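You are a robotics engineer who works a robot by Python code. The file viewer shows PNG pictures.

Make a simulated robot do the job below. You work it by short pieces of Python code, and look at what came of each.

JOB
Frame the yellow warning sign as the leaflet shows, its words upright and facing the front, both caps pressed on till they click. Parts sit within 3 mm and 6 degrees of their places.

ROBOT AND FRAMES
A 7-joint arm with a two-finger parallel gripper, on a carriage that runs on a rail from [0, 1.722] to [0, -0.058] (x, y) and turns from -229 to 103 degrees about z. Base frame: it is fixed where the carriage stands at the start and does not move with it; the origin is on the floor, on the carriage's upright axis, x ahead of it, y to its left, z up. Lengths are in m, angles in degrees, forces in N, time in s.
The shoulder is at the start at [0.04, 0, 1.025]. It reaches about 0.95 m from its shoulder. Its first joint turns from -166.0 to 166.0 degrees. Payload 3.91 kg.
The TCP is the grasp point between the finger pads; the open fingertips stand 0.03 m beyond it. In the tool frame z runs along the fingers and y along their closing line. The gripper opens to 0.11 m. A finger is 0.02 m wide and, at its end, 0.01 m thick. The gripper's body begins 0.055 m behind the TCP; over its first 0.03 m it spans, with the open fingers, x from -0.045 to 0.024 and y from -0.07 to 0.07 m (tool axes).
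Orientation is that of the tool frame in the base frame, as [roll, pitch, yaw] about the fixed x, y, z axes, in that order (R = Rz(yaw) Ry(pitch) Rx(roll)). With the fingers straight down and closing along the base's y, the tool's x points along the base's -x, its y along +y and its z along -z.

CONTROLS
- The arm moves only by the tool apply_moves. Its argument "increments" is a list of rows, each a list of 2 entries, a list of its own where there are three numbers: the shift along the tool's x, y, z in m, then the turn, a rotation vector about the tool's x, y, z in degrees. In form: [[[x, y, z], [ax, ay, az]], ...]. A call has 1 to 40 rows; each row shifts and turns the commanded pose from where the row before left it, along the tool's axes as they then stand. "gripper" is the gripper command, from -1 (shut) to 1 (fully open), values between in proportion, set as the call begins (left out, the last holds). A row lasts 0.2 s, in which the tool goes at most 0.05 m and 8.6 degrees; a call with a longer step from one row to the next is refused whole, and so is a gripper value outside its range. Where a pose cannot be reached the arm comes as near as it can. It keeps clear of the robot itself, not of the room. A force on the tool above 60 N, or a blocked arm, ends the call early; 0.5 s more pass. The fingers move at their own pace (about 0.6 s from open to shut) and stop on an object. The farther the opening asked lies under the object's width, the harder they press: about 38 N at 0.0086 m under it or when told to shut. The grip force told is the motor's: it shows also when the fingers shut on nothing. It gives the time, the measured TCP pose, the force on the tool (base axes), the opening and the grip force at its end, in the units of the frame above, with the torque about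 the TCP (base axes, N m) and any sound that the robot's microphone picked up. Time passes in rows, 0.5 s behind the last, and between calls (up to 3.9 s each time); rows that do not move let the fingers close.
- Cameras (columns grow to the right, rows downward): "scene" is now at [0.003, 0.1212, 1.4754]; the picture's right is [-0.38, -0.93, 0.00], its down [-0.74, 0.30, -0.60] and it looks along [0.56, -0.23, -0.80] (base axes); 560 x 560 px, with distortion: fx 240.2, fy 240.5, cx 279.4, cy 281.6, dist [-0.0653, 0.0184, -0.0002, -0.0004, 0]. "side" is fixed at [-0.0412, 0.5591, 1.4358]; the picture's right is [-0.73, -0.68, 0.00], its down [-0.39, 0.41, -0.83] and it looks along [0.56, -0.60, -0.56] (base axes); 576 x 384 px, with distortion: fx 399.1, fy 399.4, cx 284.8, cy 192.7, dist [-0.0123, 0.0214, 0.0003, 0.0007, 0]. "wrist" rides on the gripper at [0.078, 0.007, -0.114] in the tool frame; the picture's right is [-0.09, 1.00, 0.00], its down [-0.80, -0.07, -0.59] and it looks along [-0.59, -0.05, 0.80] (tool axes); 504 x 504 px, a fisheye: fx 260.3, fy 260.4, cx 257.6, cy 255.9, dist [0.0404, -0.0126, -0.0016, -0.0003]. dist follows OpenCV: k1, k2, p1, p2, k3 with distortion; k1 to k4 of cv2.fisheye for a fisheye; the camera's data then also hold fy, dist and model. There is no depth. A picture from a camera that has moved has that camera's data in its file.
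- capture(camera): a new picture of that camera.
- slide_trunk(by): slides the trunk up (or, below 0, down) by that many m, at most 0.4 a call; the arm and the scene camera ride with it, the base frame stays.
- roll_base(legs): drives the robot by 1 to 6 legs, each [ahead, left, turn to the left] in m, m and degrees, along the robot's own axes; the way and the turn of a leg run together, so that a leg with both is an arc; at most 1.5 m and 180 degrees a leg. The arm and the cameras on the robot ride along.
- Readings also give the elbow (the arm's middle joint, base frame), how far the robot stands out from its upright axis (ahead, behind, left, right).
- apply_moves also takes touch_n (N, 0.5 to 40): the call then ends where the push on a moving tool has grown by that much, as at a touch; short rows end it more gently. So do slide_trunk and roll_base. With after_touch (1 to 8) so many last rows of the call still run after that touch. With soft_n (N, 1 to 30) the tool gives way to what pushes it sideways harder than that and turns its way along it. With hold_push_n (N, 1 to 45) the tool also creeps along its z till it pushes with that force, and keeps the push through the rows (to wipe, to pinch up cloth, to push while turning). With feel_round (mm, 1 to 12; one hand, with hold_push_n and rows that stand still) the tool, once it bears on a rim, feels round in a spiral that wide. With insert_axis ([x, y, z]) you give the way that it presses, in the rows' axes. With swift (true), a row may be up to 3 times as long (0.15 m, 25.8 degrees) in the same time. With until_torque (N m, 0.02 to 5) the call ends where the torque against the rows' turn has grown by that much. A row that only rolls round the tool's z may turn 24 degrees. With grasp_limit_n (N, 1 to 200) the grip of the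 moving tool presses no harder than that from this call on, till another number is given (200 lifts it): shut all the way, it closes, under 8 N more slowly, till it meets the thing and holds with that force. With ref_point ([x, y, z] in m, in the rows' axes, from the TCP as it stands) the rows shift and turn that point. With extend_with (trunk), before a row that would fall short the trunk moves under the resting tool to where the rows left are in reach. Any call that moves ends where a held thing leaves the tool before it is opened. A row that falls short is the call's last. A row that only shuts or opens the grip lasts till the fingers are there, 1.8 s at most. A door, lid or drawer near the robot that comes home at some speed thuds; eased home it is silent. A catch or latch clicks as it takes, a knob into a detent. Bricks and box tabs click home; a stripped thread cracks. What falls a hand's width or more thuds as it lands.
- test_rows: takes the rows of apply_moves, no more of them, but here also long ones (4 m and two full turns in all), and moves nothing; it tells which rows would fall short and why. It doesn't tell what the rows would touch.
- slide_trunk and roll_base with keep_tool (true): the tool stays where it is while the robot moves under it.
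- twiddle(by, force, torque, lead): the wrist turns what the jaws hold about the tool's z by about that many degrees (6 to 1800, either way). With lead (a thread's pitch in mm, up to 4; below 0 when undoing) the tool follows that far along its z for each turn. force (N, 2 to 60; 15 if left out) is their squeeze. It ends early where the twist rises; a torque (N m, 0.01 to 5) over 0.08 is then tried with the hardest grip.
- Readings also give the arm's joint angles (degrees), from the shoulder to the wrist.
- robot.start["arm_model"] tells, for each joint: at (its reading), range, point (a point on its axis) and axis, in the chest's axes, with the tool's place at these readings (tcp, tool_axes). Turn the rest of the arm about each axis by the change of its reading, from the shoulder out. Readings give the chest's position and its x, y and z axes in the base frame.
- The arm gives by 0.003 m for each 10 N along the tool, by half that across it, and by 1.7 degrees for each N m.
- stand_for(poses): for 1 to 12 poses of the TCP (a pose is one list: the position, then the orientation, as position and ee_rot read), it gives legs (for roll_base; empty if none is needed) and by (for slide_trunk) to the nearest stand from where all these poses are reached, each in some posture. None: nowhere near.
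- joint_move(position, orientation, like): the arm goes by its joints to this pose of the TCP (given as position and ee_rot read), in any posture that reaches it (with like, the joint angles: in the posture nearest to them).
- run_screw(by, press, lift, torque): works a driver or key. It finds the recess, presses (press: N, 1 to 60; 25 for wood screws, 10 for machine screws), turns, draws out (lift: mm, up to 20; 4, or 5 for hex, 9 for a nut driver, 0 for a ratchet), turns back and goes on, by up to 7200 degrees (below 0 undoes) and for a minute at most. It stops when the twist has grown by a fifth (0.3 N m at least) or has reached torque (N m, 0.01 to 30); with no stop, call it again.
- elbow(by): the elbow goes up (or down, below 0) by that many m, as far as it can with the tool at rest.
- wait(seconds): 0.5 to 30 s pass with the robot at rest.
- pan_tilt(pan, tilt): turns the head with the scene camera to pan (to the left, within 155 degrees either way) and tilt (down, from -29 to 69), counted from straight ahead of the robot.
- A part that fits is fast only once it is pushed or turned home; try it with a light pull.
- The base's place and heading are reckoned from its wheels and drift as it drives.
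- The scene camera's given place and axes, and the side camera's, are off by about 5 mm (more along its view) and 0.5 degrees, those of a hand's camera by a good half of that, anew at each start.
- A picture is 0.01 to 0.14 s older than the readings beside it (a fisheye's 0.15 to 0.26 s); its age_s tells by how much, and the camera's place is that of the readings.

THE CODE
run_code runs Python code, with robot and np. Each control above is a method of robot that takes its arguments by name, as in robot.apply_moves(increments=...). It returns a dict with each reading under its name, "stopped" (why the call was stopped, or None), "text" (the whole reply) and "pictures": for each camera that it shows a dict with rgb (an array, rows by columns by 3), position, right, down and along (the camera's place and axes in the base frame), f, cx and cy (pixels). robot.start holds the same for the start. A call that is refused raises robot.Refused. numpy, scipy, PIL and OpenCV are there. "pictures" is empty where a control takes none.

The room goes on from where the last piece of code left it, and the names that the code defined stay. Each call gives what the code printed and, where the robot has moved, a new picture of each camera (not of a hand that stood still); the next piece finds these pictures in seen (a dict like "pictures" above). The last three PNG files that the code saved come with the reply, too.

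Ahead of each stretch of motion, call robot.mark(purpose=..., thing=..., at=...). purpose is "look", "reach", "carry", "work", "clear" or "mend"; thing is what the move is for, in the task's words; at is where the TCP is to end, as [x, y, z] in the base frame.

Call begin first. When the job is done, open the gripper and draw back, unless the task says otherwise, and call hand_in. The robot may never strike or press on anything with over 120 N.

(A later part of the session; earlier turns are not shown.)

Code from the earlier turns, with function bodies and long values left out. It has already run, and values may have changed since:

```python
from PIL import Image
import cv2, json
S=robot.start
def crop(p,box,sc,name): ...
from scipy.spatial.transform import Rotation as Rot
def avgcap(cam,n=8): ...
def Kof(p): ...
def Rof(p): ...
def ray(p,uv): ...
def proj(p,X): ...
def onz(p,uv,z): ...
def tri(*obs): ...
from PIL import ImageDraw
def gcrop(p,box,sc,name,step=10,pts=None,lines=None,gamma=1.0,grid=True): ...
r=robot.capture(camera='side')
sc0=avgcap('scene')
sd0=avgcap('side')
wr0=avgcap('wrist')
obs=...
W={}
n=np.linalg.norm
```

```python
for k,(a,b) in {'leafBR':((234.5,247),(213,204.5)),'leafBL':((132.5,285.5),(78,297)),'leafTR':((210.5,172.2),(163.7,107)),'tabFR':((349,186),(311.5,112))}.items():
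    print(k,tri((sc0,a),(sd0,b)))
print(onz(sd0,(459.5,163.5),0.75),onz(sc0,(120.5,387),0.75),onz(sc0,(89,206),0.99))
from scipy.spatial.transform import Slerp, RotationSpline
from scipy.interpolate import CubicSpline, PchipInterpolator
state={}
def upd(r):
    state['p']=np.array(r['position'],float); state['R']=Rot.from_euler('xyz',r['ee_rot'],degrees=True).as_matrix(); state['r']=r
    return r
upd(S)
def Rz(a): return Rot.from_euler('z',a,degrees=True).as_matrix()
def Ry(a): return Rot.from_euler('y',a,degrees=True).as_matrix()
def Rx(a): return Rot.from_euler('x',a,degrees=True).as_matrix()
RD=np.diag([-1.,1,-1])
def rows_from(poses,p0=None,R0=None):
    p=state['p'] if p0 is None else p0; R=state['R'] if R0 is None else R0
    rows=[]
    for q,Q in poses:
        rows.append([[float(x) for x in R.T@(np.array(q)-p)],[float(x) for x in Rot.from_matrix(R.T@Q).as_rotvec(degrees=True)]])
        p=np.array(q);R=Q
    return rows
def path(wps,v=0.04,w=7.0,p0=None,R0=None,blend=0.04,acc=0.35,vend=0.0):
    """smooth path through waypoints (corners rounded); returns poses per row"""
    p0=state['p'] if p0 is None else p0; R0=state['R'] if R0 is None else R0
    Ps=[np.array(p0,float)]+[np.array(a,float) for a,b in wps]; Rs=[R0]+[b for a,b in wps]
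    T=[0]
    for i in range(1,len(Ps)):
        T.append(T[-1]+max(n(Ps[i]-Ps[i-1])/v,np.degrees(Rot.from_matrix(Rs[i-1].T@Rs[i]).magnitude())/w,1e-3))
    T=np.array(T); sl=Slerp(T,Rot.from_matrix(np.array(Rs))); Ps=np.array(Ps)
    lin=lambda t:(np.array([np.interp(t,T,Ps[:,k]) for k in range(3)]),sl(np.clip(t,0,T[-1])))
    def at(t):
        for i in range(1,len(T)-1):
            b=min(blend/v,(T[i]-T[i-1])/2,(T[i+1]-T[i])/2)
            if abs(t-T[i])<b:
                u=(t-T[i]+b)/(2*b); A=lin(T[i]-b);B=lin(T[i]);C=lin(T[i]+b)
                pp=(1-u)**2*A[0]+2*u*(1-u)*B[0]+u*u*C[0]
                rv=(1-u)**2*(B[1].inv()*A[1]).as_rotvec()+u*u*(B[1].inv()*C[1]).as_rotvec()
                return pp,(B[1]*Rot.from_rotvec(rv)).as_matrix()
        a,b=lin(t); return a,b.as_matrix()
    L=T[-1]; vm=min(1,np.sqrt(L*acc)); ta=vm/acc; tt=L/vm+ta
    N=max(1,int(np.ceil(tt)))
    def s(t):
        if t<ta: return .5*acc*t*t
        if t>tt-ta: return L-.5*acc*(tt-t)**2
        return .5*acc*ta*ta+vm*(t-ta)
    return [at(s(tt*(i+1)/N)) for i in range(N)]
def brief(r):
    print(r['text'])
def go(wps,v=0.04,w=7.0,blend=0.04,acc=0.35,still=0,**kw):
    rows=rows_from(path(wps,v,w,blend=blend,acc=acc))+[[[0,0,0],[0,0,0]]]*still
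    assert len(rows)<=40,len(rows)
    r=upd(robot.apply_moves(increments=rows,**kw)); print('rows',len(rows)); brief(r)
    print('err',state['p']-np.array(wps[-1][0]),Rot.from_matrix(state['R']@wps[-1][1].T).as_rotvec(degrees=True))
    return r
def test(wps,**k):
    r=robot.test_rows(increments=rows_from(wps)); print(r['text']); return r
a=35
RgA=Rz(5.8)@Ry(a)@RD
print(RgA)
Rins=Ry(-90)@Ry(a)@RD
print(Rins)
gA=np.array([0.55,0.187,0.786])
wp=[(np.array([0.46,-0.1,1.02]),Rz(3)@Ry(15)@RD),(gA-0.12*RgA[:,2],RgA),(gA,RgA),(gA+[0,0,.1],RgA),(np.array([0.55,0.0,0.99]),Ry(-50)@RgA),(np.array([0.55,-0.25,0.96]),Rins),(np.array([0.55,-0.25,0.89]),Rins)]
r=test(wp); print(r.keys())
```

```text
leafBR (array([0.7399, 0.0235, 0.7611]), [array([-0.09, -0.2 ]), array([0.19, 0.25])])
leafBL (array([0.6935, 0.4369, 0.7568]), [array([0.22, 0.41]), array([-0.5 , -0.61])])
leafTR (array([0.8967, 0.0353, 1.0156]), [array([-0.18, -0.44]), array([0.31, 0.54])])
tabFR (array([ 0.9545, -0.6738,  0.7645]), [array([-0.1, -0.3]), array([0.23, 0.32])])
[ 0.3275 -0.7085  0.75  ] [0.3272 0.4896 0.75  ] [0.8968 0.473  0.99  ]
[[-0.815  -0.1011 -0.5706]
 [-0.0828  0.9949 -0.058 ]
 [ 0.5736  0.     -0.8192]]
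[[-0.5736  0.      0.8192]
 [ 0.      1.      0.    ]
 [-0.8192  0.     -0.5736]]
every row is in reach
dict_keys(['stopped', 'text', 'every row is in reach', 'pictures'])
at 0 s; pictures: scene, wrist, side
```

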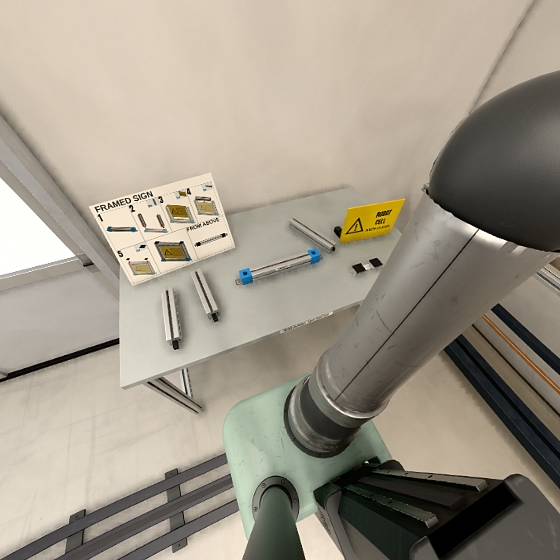

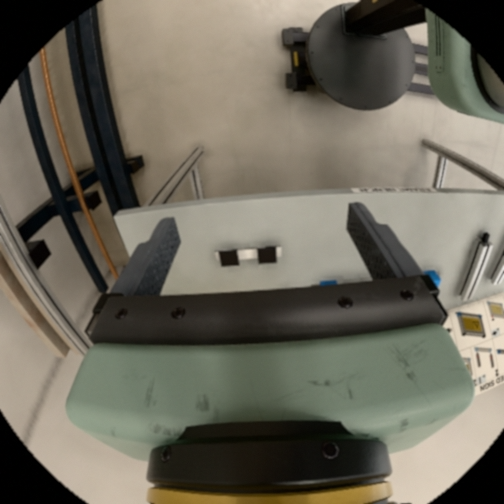

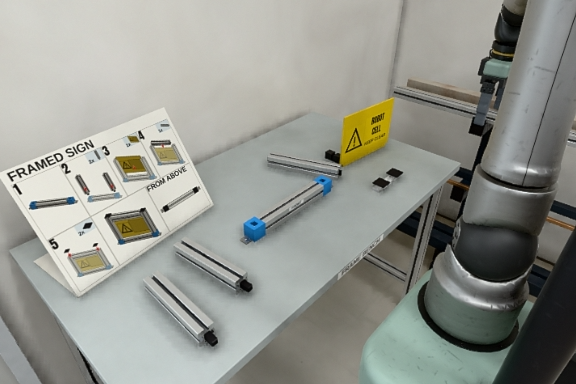

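```python
views=[]  # (name, tcp pose, pictures)
def snap(name,cams=('wrist','scene','side'),k=6):
    d={'name':name,'p':state['p'].copy(),'R':state['R'].copy(),'w':state['r']['gripper_width']}
    for c in cams: d[c]=avgcap(c,k)
    V[name]=d; return d
V={'start':{'name':'start','p':state['p'].copy(),'R':state['R'].copy(),'wrist':wr0,'scene':sc0,'side':sd0,'w':0.11}}
robot.mark(purpose='reach',thing='first post',at=[0.55,0.187,0.786])
r=go([(np.array([0.54,-0.11,0.95]),Rz(2)@Ry(5)@RD)],gripper=0.4)
d=snap('overbase')
gcrop(d['wrist'],(0,0,504,504),2.2,'a.png',step=50)
print({k:v for k,v in d['wrist'].items() if k!='rgb'})
print({k:v for k,v in d['scene'].items() if k!='rgb'})
```

```text
rows 15
clock: 3.4
position: [0.5407, -0.11, 0.9507]
ee_rot: [-179.9, -4.8, -178.2]
contact_force: [-0.4, 0.6, -0.7]
moment: [-0.03, 0.0, -0.01]
gripper_width: 0.0768
gripper_force: 0.0
joint angles: [23.7, 29.8, 15.7, 97.6, -10.3, 58.7, -5.8]
elbow: [0.2439, -0.0794, 1.3376]
joints allow a turn about the tool's z of: [230.0, -200.0]
trunk travel left (down, up): [-0.47, 0.12]
robot x, y, heading: [0.001, 0.0022, -0.2]
stands out: [0.605, 0.209, 1.932, 0.268]
chest position: [0.0006, -0.0002, 1.025]
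chest axes: [[1.0, 0.0, -0.0001], [0.0, 1.0, 0.0], [0.0001, 0.0, 1.0]]
head pan, tilt: [-22.2, 53.1]
err [0.0007 0.     0.0007] [-0.0929 -0.2032 -0.1915]
{'position': array([ 0.4729, -0.1046,  1.07  ]), 'right': array([ 0.0561,  0.9984, -0.0104]), 'down': array([ 0.8498, -0.0423,  0.5256]), 'along': array([ 0.5242, -0.0384, -0.8507]), 'f': 260.3, 'cx': 257.6, 'cy': 255.9, 'fy': 260.4, 'dist': array([ 0.0404, -0.0126, -0.0016, -0.0003]), 'model': 'fisheye', 'age_s': 0.234}
{'position': array([0.0031, 0.1212, 1.4753]), 'right': array([-0.3785, -0.9256,  0.0001]), 'down': array([-0.74  ,  0.3026, -0.6007]), 'along': array([ 0.556 , -0.2274, -0.7995]), 'f': 240.2, 'cx': 279.4, 'cy': 281.6, 'fy': 240.5, 'dist': array([-0.0653,  0.0184, -0.0002, -0.0004,  0.    ]), 'model': 'radial', 'age_s': 0.027}
at 3 s; pictures: scene, wrist, side, a.png
```

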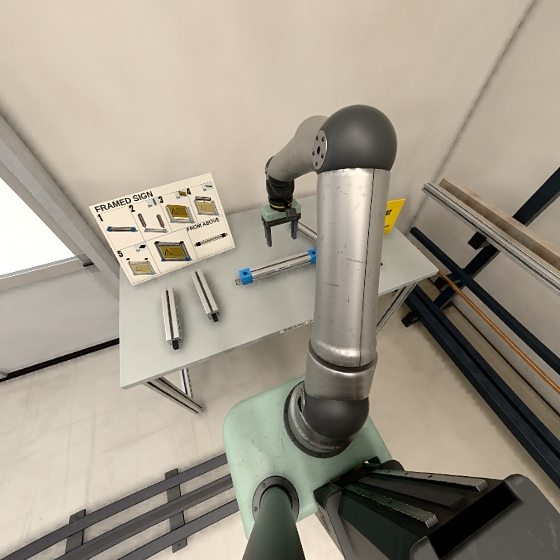

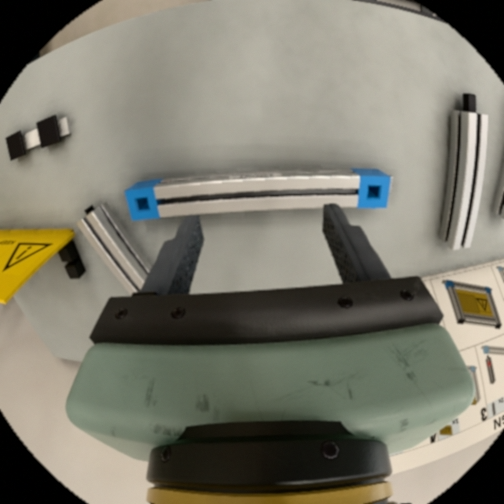

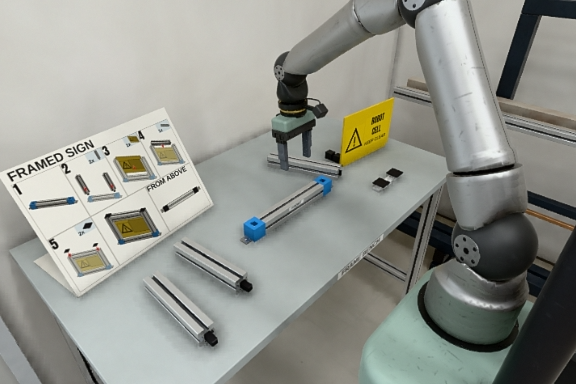

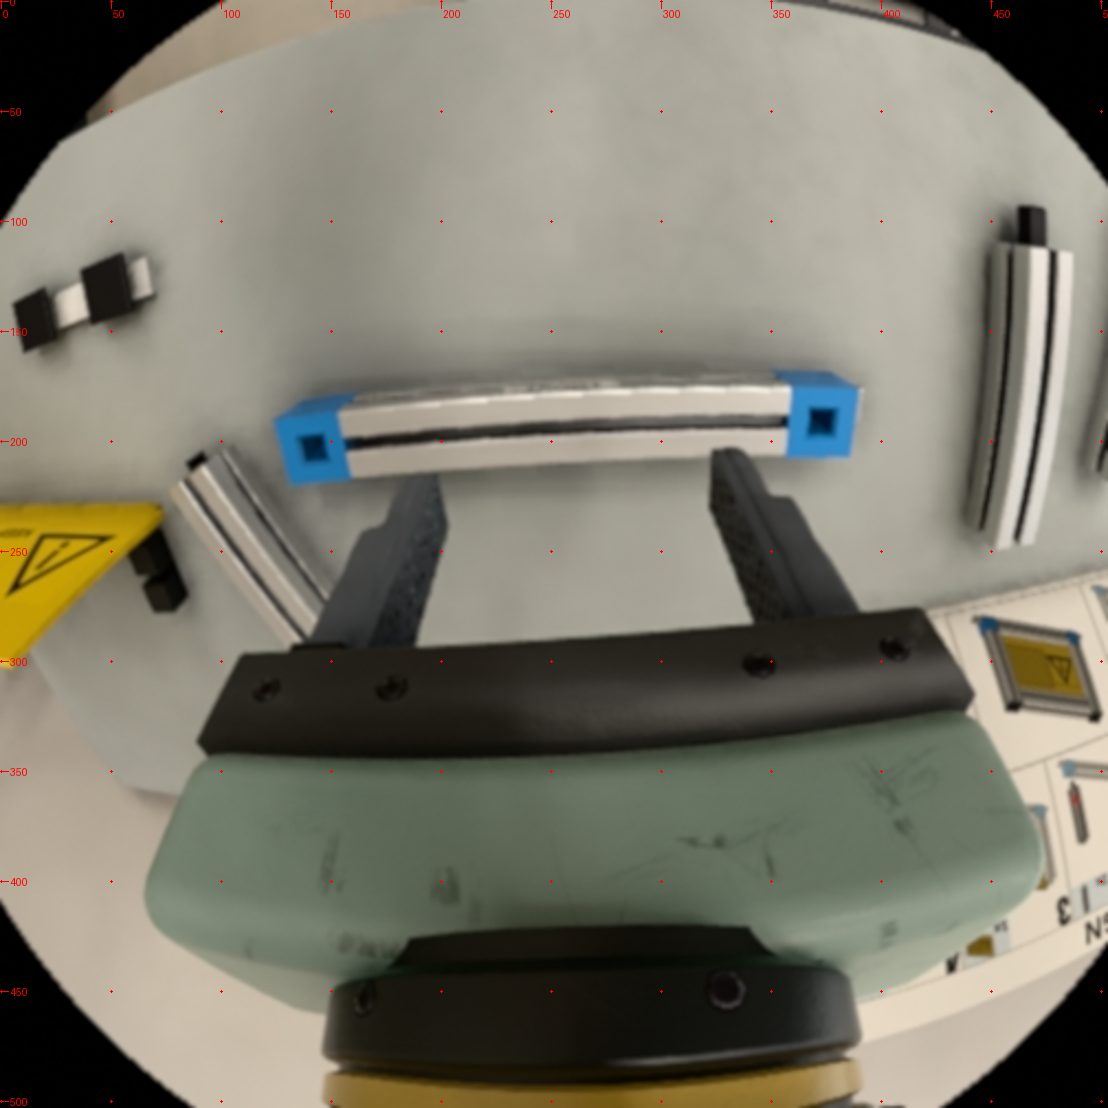

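```python
w1=V['overbase']['wrist']
gcrop(w1,(70,165,180,235),10,'a.png')
gcrop(w1,(340,155,410,220),14,'b.png')
gcrop(w1,(420,80,504,260),6,'c.png')
```

```text
at 3 s; pictures: a.png, b.png, c.png
```

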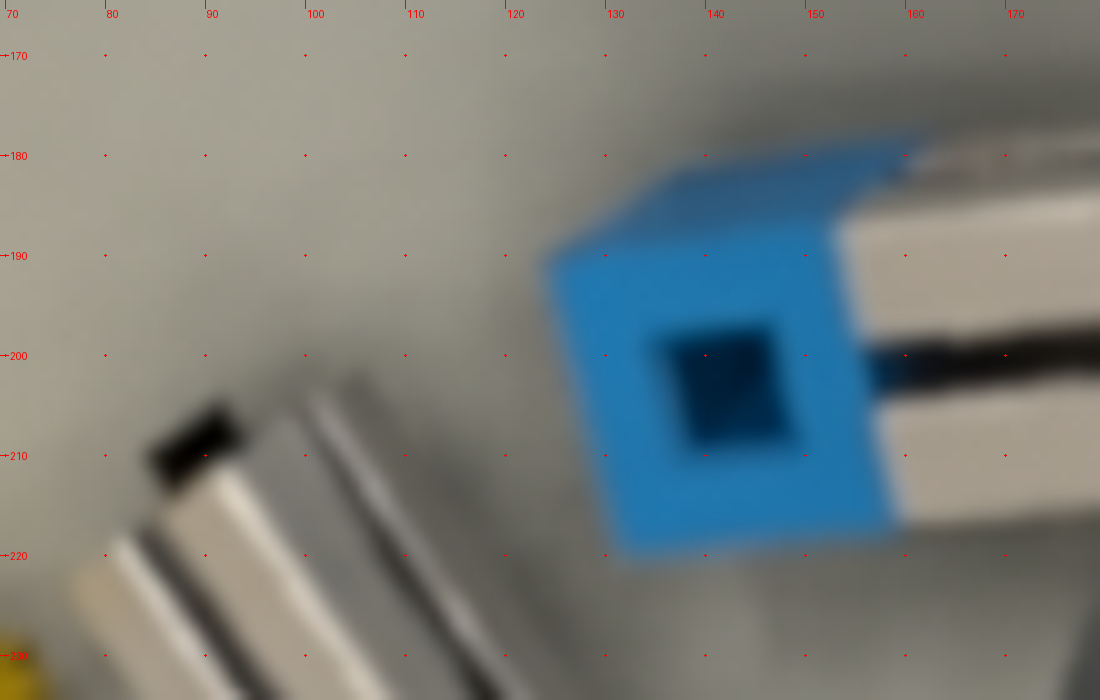

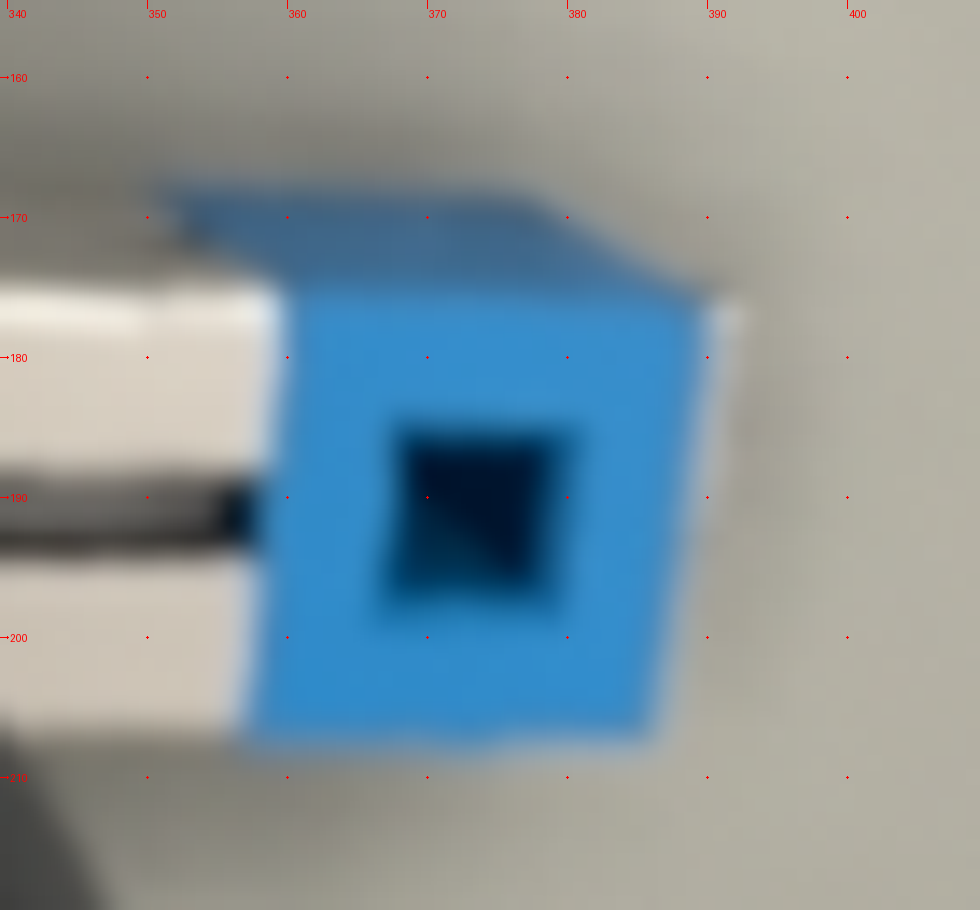

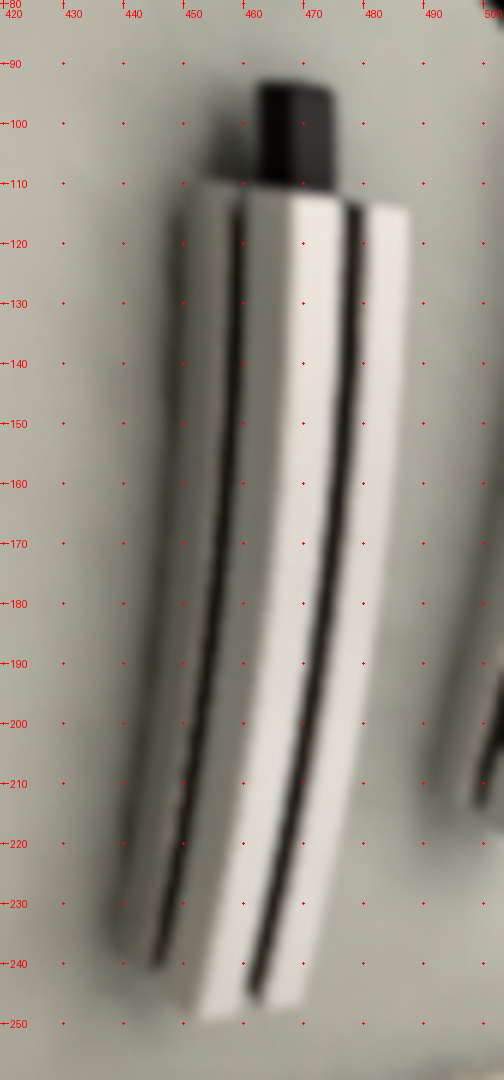

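```python
for k,d in V.items():
    w=d['wrist']; print(k,d['R'].T@(w['position']-d['p']),Rot.from_matrix(d['R'].T@Rof(w)).as_rotvec(degrees=True))
Rc=[(124.0,190.0),(153.0,186.5),(159.2,217.8),(131.3,220.7)]; Lc=[(359.8,175.3),(390.5,175.8),(386.0,207.5),(356.7,207.7)]
for z in (0.78,0.79,0.80):
    print(z,onz(w1,Rc,z).mean(0),onz(w1,Lc,z).mean(0),onz(w1,[(141.7,203.7),(373.3,191.5)],z))
print(onz(w1,Rc+Lc,0.79))
print(onz(w1,[(478.6,112.8),(461.3,248.3),(467.8,111.5),(487.5,114.5),(452.3,249.7),(469.8,247.2)],0.79))
gcrop(w1,(0,100,90,170),12,'a.png')
gcrop(V['overbase']['side'],(255,80,345,185),10,'b.png',gamma=.7)
gcrop(V['overbase']['scene'],(245,185,325,260),12,'c.png',gamma=.7)
```

```text
start [ 0.0776  0.0082 -0.113 ] [-27.7801 -30.0928  91.5587]
overbase [ 0.0773  0.0073 -0.1132] [-27.543  -30.2069  91.4748]
0.78 [ 0.5682 -0.2586  0.78  ] [0.5675 0.0281 0.78  ] [[ 0.5678 -0.2582  0.78  ]
 [ 0.567   0.0275  0.78  ]]
0.79 [ 0.565  -0.2533  0.79  ] [0.5642 0.0235 0.79  ] [[ 0.5645 -0.2529  0.79  ]
 [ 0.5638  0.023   0.79  ]]
0.8 [ 0.5617 -0.248   0.8   ] [0.5609 0.0189 0.8   ] [[ 0.5613 -0.2476  0.8   ]
 [ 0.5605  0.0184  0.8   ]]
[[ 0.5445 -0.2725  0.79  ]
 [ 0.545  -0.2331  0.79  ]
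 [ 0.585  -0.234   0.79  ]
 [ 0.5854 -0.2736  0.79  ]
 [ 0.5445  0.0039  0.79  ]
 [ 0.544   0.0431  0.79  ]
 [ 0.584   0.043   0.79  ]
 [ 0.5842  0.004   0.79  ]]
[[0.4508 0.1683 0.79  ]
 [0.6473 0.1906 0.79  ]
 [0.453  0.1485 0.79  ]
 [0.4495 0.1859 0.79  ]
 [0.649  0.1722 0.79  ]
 [0.646  0.2091 0.79  ]]
at 3 s; pictures: a.png, b.png, c.png
```

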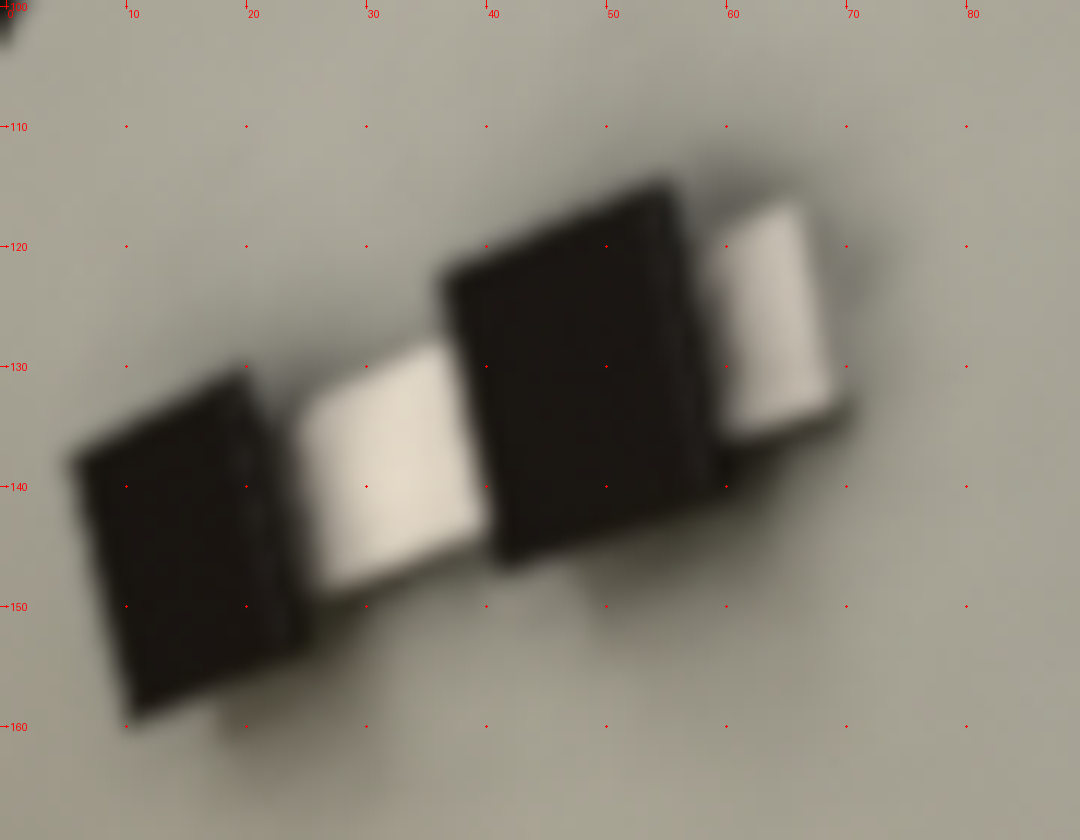

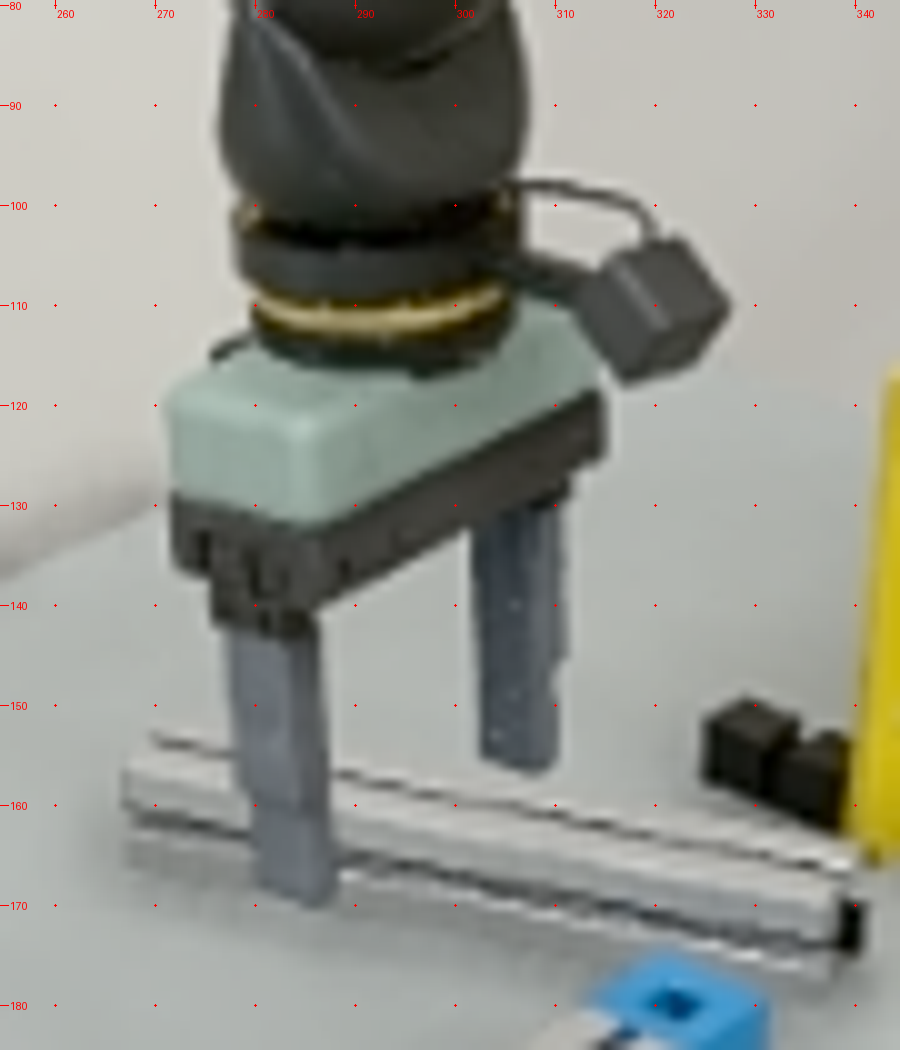

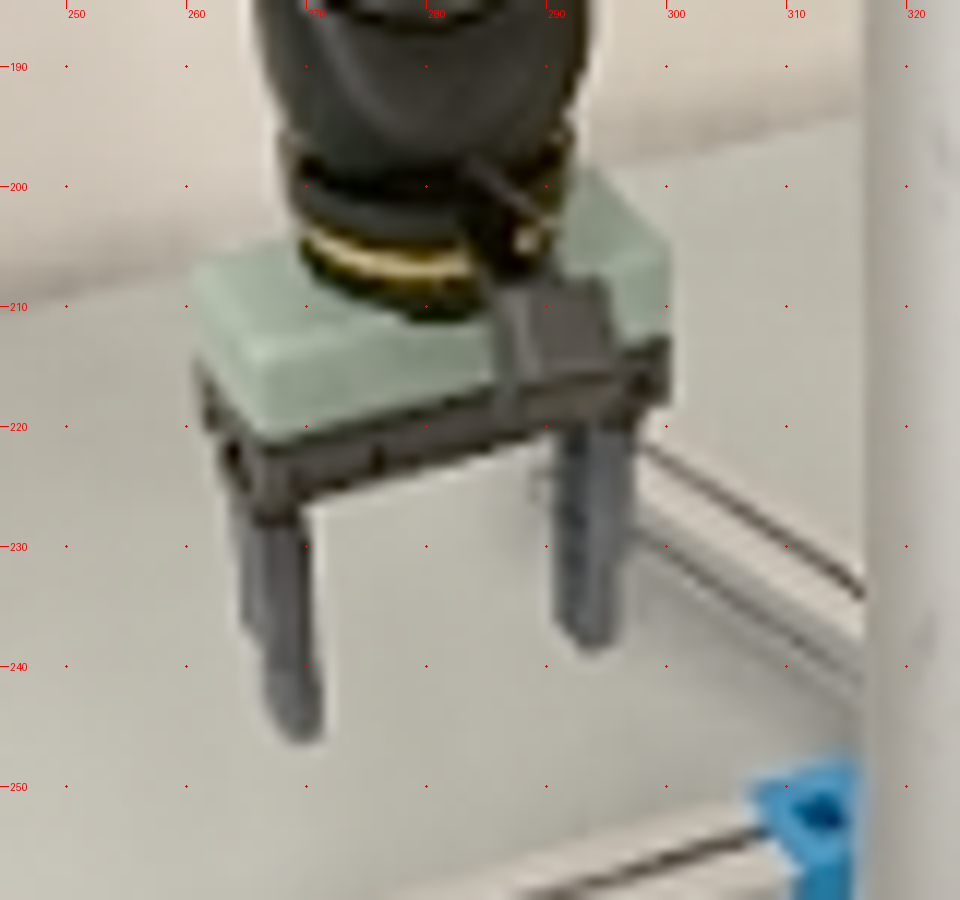

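```python
w=V['start']['wrist']; p0=np.array([0.1999,-0.3948,1.0876]); R0=np.array(S['arm_model']['tool_axes']).T
cam_t=dict(w); cam_t['position']=R0.T@(w['position']-p0)
for k in('right','down','along'): cam_t[k]=R0.T@w[k]
print({k:v for k,v in cam_t.items() if k!='rgb'})
def fingerlines(cam,wd):
    L=[]
    for s in(1,-1):
        y=s*wd/2
        L.append(proj(cam,[[.01,y,-.04],[.01,y,0],[.01,y,.03],[-.01,y,.03],[-.01,y,0],[-.01,y,-.03]]))
        L.append(proj(cam,[[.01,y,.03],[.01,y+s*.01,.03],[.01,y+s*.01,0]]))
    return L
gcrop(w1,(130,190,400,305),4.4,'a.png',lines=fingerlines(cam_t,0.0768),gamma=.6)
gcrop(wr0,(100,190,430,305),3.6,'b.png',lines=fingerlines(cam_t,0.11),gamma=.6)
```

```text
{'position': array([ 0.0779,  0.0088, -0.1132]), 'right': array([-0.0883,  0.9961, -0.001 ]), 'down': array([-0.8012, -0.0717, -0.5941]), 'along': array([-0.5918, -0.0516,  0.8044]), 'f': 260.3, 'cx': 257.6, 'cy': 255.9, 'fy': 260.4, 'dist': array([ 0.0404, -0.0126, -0.0016, -0.0003]), 'model': 'fisheye', 'age_s': 0.221}
at 3 s; pictures: a.png, b.png
```

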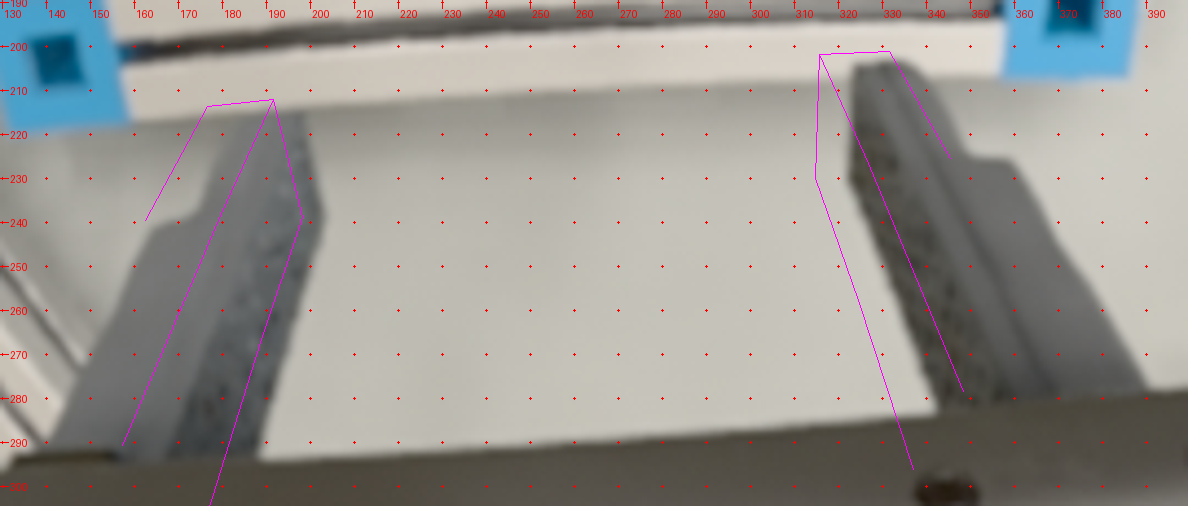

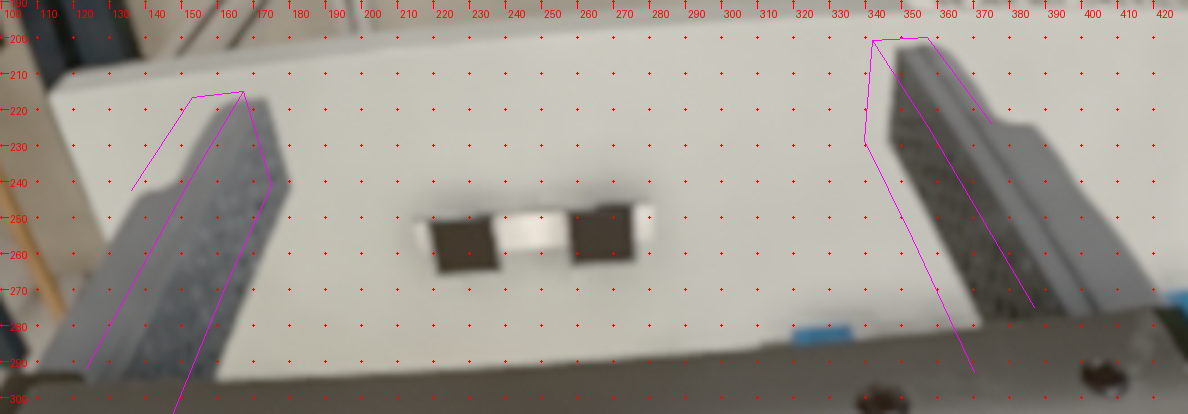

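```python
RgA=Rz(6.5)@Ry(35)@RD
gA=np.array([0.553,0.1795,0.786])
robot.mark(purpose='reach',thing='first post',at=gA.tolist())
r=go([(gA-0.11*RgA[:,2]+[0,-.02,0],RgA),(gA-0.07*RgA[:,2],RgA)])
d=snap('preA')
gcrop(d['wrist'],(0,0,504,504),2.2,'a.png',step=50)
w=d['wrist']; print(d['R'].T@(w['position']-d['p']),Rot.from_matrix(d['R'].T@Rof(w)).as_rotvec(degrees=True))
```

```text
rows 12
clock: 6.1
position: [0.5892, 0.184, 0.8439]
ee_rot: [179.9, -35.0, -173.2]
contact_force: [0.0, 0.8, -0.1]
moment: [0.0, 0.01, 0.02]
gripper_width: 0.0768
gripper_force: 0.1
joint angles: [-9.2, 66.2, 17.1, 53.1, -7.5, 96.3, 15.7]
elbow: [0.3957, 0.0688, 1.1462]
joints allow a turn about the tool's z of: [180.0, -210.0]
trunk travel left (down, up): [-0.47, 0.12]
robot x, y, heading: [0.001, 0.0022, -0.2]
stands out: [0.771, 0.209, 1.932, 0.268]
chest position: [0.0005, -0.0002, 1.025]
chest axes: [[1.0, 0.0, 0.0], [0.0, 1.0, 0.0], [0.0, 0.0, 1.0]]
head pan, tilt: [-22.2, 53.1]
err [-0.0037 -0.      0.0006] [0.0814 0.0095 0.2426]
[ 0.0774  0.0075 -0.1154] [-27.5134 -30.2861  91.3165]
at 6 s; pictures: scene, wrist, side, a.png
```

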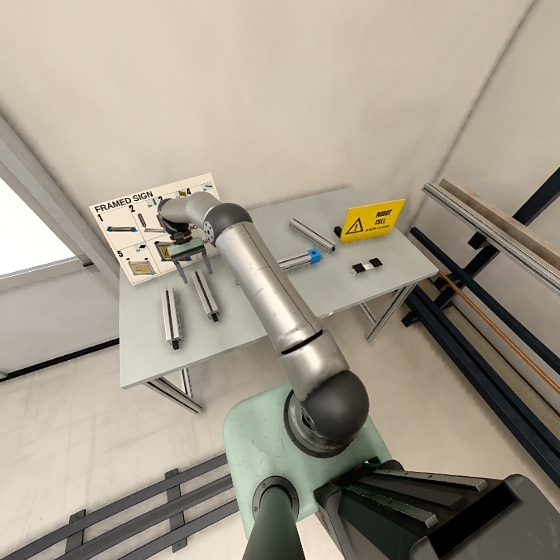

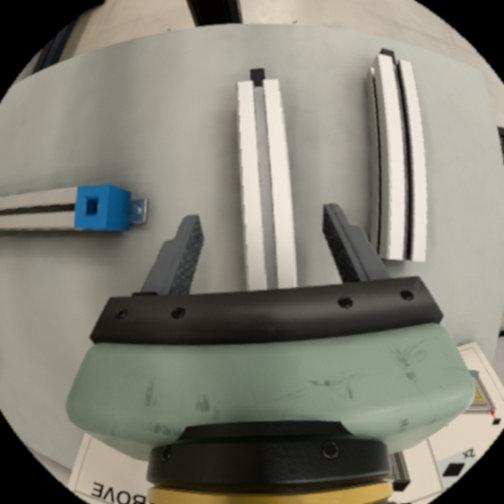

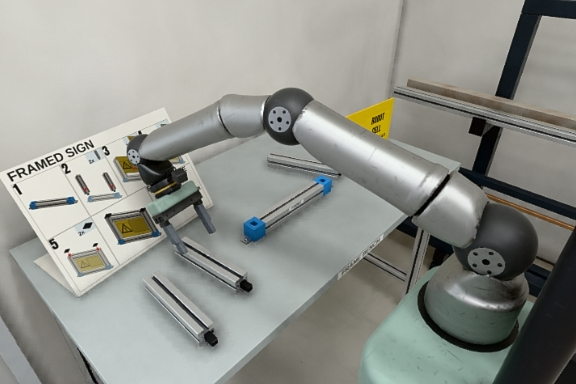

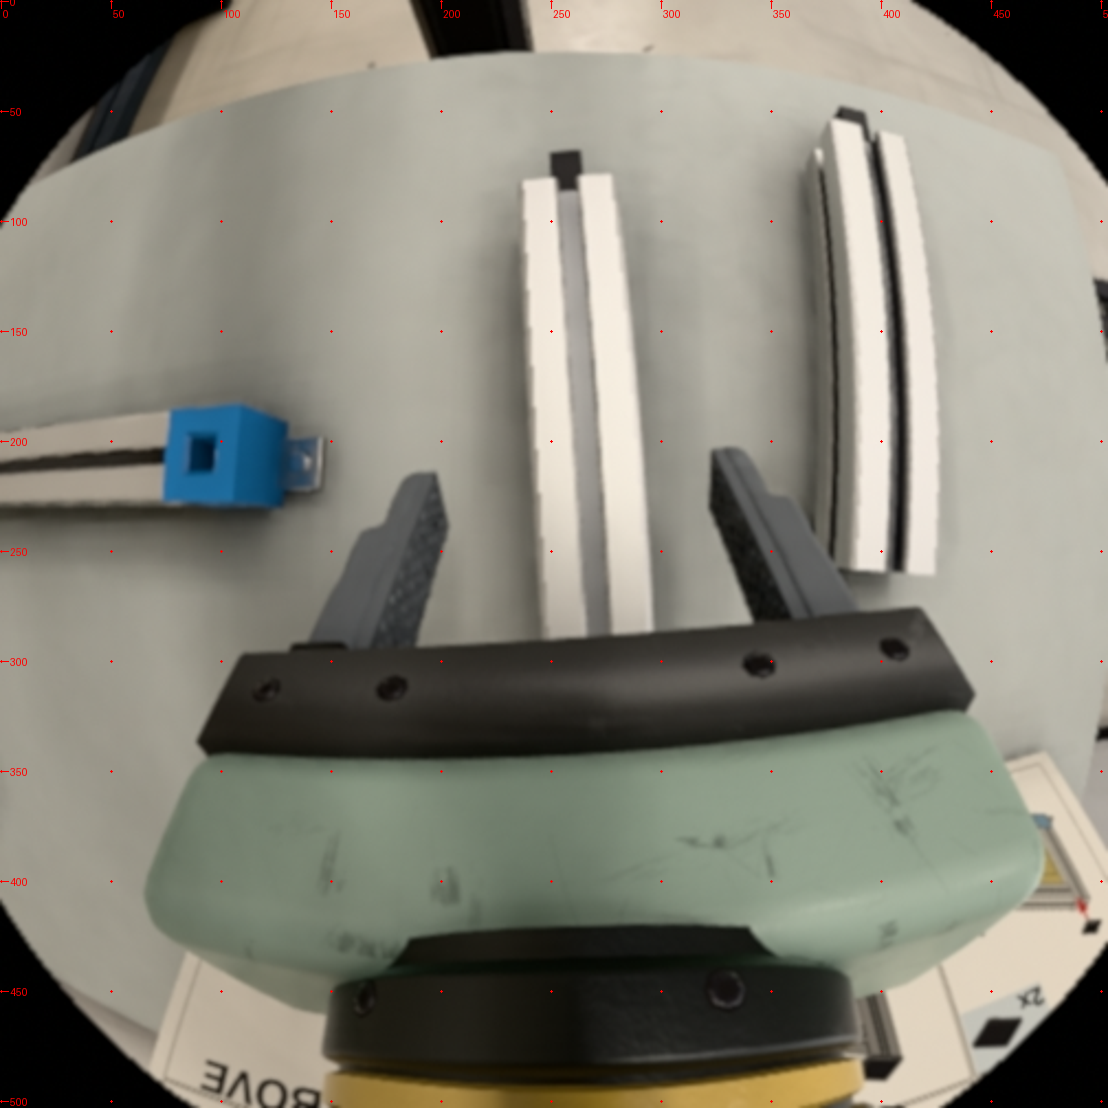

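```python
w2=V['preA']['wrist']
for w in (r['pictures']['wrist'],w2,seen['wrist'],robot.capture(camera='wrist')['pictures']['wrist']):
    print(w['position'],w['along'],w['right'],d['R'].T@(w['position']-d['p']))
d=snap('preA'); w2=d['wrist']
gcrop(w2,(60,170,160,240),11,'a.png')
gcrop(w2,(225,40,425,110),6,'b.png')
gcrop(w2,(230,230,440,300),5.6,'c.png')
```

```text
Traceback (most recent call last):
  File "code11", line 3, in <module>
    for w in (r['pictures']['wrist'],w2,seen['wrist'],robot.capture(camera='wrist')['pictures']['wrist']):
              ~~~~~~~~~~~~~^^^^^^^^^
KeyError: 'wrist'
at 6 s; pictures: none, as the robot has not moved
```

```python
for w in (w2,seen['wrist'],robot.capture(camera='wrist')['pictures']['wrist']):
    print(w['position'],w['along'],w['right'],d['R'].T@(w['position']-d['p']))
print(np.abs(w2['rgb']-seen['wrist']['rgb']).mean())
w2old=w2
d=snap('preA'); w2=d['wrist']
print(np.abs(w2['rgb']-w2old['rgb']).mean(), cv2.phaseCorrelate(w2old['rgb'][40:200,200:440].mean(2),w2['rgb'][40:200,200:440].mean(2)))
gcrop(w2,(60,170,160,240),11,'a.png')
gcrop(w2,(225,40,425,110),6,'b.png')
gcrop(w2,(230,230,440,300),5.6,'c.png')
```

```text
[0.5911 0.1916 0.9828] [ 0.0306 -0.0491 -0.9984] [-0.0489  0.9976 -0.0505] [ 0.0774  0.0075 -0.1154]
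[0.5911 0.1916 0.9828] [ 0.0306 -0.0491 -0.9984] [-0.0489  0.9976 -0.0505] [ 0.0774  0.0075 -0.1154]
[0.5911 0.1916 0.9828] [ 0.0306 -0.0491 -0.9984] [-0.0489  0.9976 -0.0505] [ 0.0774  0.0075 -0.1154]
2.8265706359704375
3.67433525622183 ((-0.007760372597488185, -0.011377332974333854), 0.9632146452971866)
at 6 s; pictures: a.png, b.png, c.png
```

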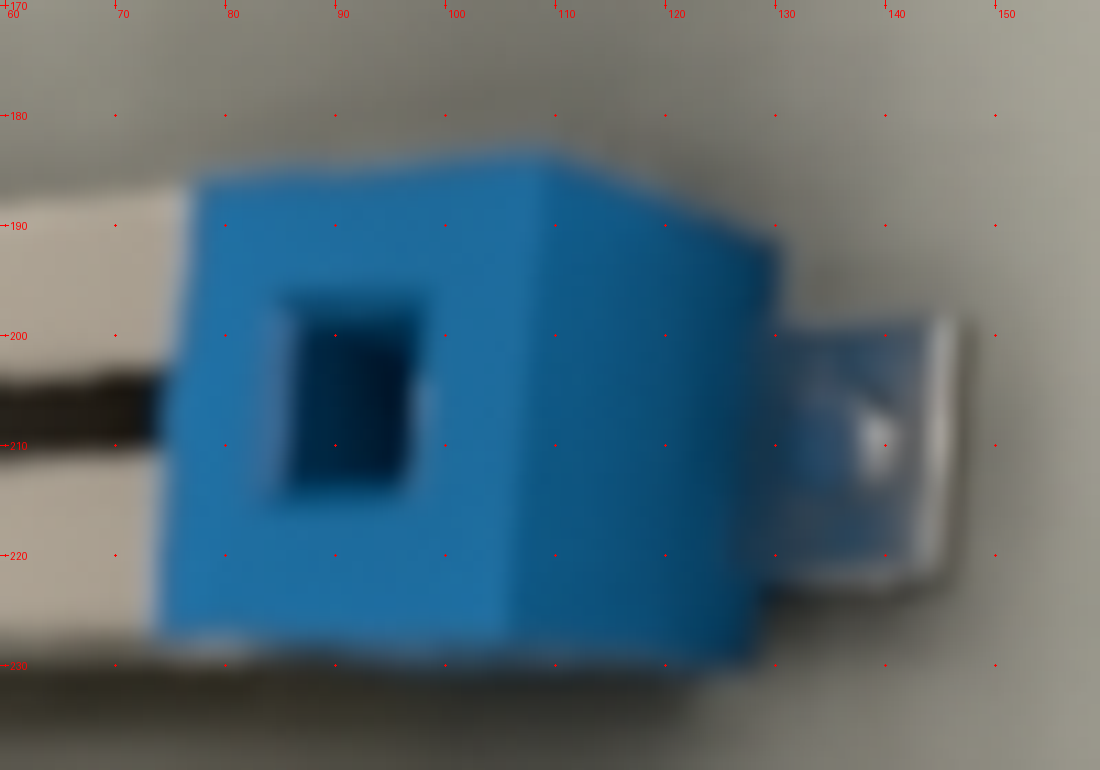

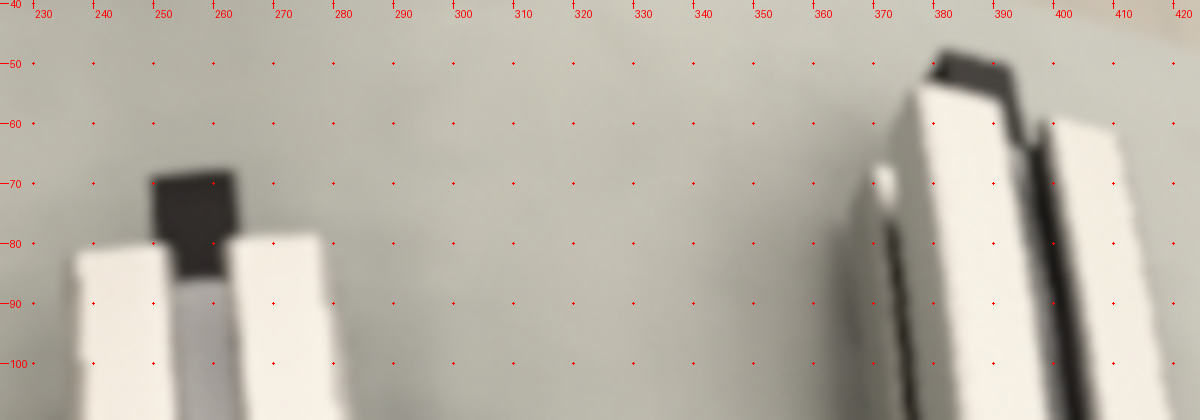

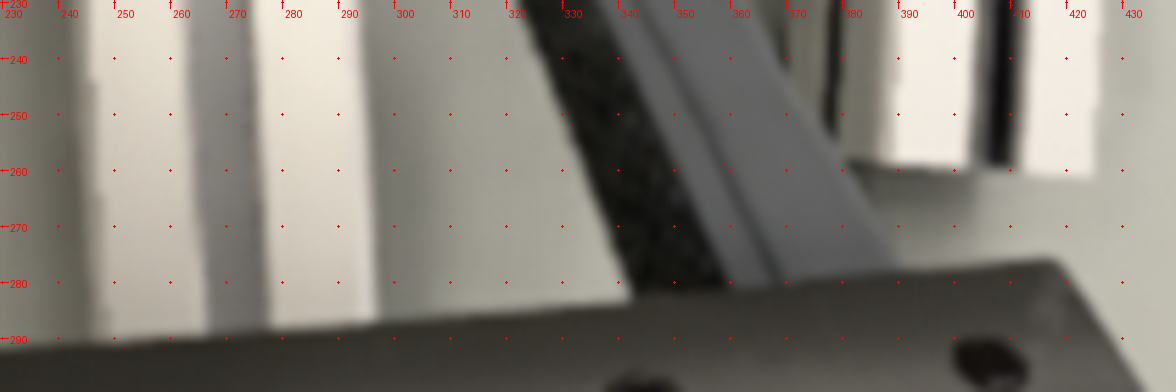

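```python
AM=S['arm_model']
def fk(q,chest=np.array([0.0005,-0.0002,1.025]),full=False):
    T=np.eye(4); pts=[]
    for i in range(7):
        ax=np.array(AM['axis'][i],float); ax/=n(ax); pt=np.array(AM['point'][i],float)
        pts.append(T[:3,:3]@pt+T[:3,3]+chest)
        R=Rot.from_rotvec(ax*np.radians(q[i]-AM['at'][i])).as_matrix()
        M=np.eye(4);M[:3,:3]=R;M[:3,3]=pt-R@pt; T=T@M
    p=T[:3,:3]@np.array(AM['tcp'])+T[:3,3]+chest; R=T[:3,:3]@np.array(AM['tool_axes']).T
    return (p,R,np.array(pts)) if full else (p,R)
V['start']['q']=S['joint angles'];V['overbase']['q']=[23.7, 29.8, 15.7, 97.6, -10.3, 58.7, -5.8];V['preA']['q']=[-9.2, 66.2, 17.1, 53.1, -7.5, 96.3, 15.7]
for k,d in V.items():
    p,R,pts=fk(d['q'],full=True); w=d['wrist']
    print(k,p,p-d['p'],Rot.from_matrix(R).as_euler('xyz',degrees=True),pts[3],'\n   cam',R.T@(w['position']-p),Rot.from_matrix(R.T@Rof(w)).as_rotvec(degrees=True))
```

```text
start [ 0.1995 -0.3948  1.0877] [ 0.0001 -0.0004  0.    ] [-179.9956    0.0304  179.9626] [ 0.0718 -0.073   1.3986] 
   cam [ 0.0775  0.0087 -0.1131] [-27.6085 -30.0568  91.5132]
overbase [ 0.5408 -0.1101  0.9505] [ 0.0001 -0.0001 -0.0002] [-179.9015   -4.8168 -178.1188] [ 0.2464 -0.0795  1.3366] 
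   cam [ 0.0774  0.0076 -0.1135] [-27.5447 -30.2409  91.5511]
preA [0.5909 0.1843 0.8446] [0.0017 0.0003 0.0007] [ 179.9062  -34.8884 -173.0609] [0.3963 0.0686 1.1453] 
   cam [ 0.0781  0.0074 -0.1139] [-27.4641 -30.1711  91.4725]
at 6 s; pictures: none, as the robot has not moved
```

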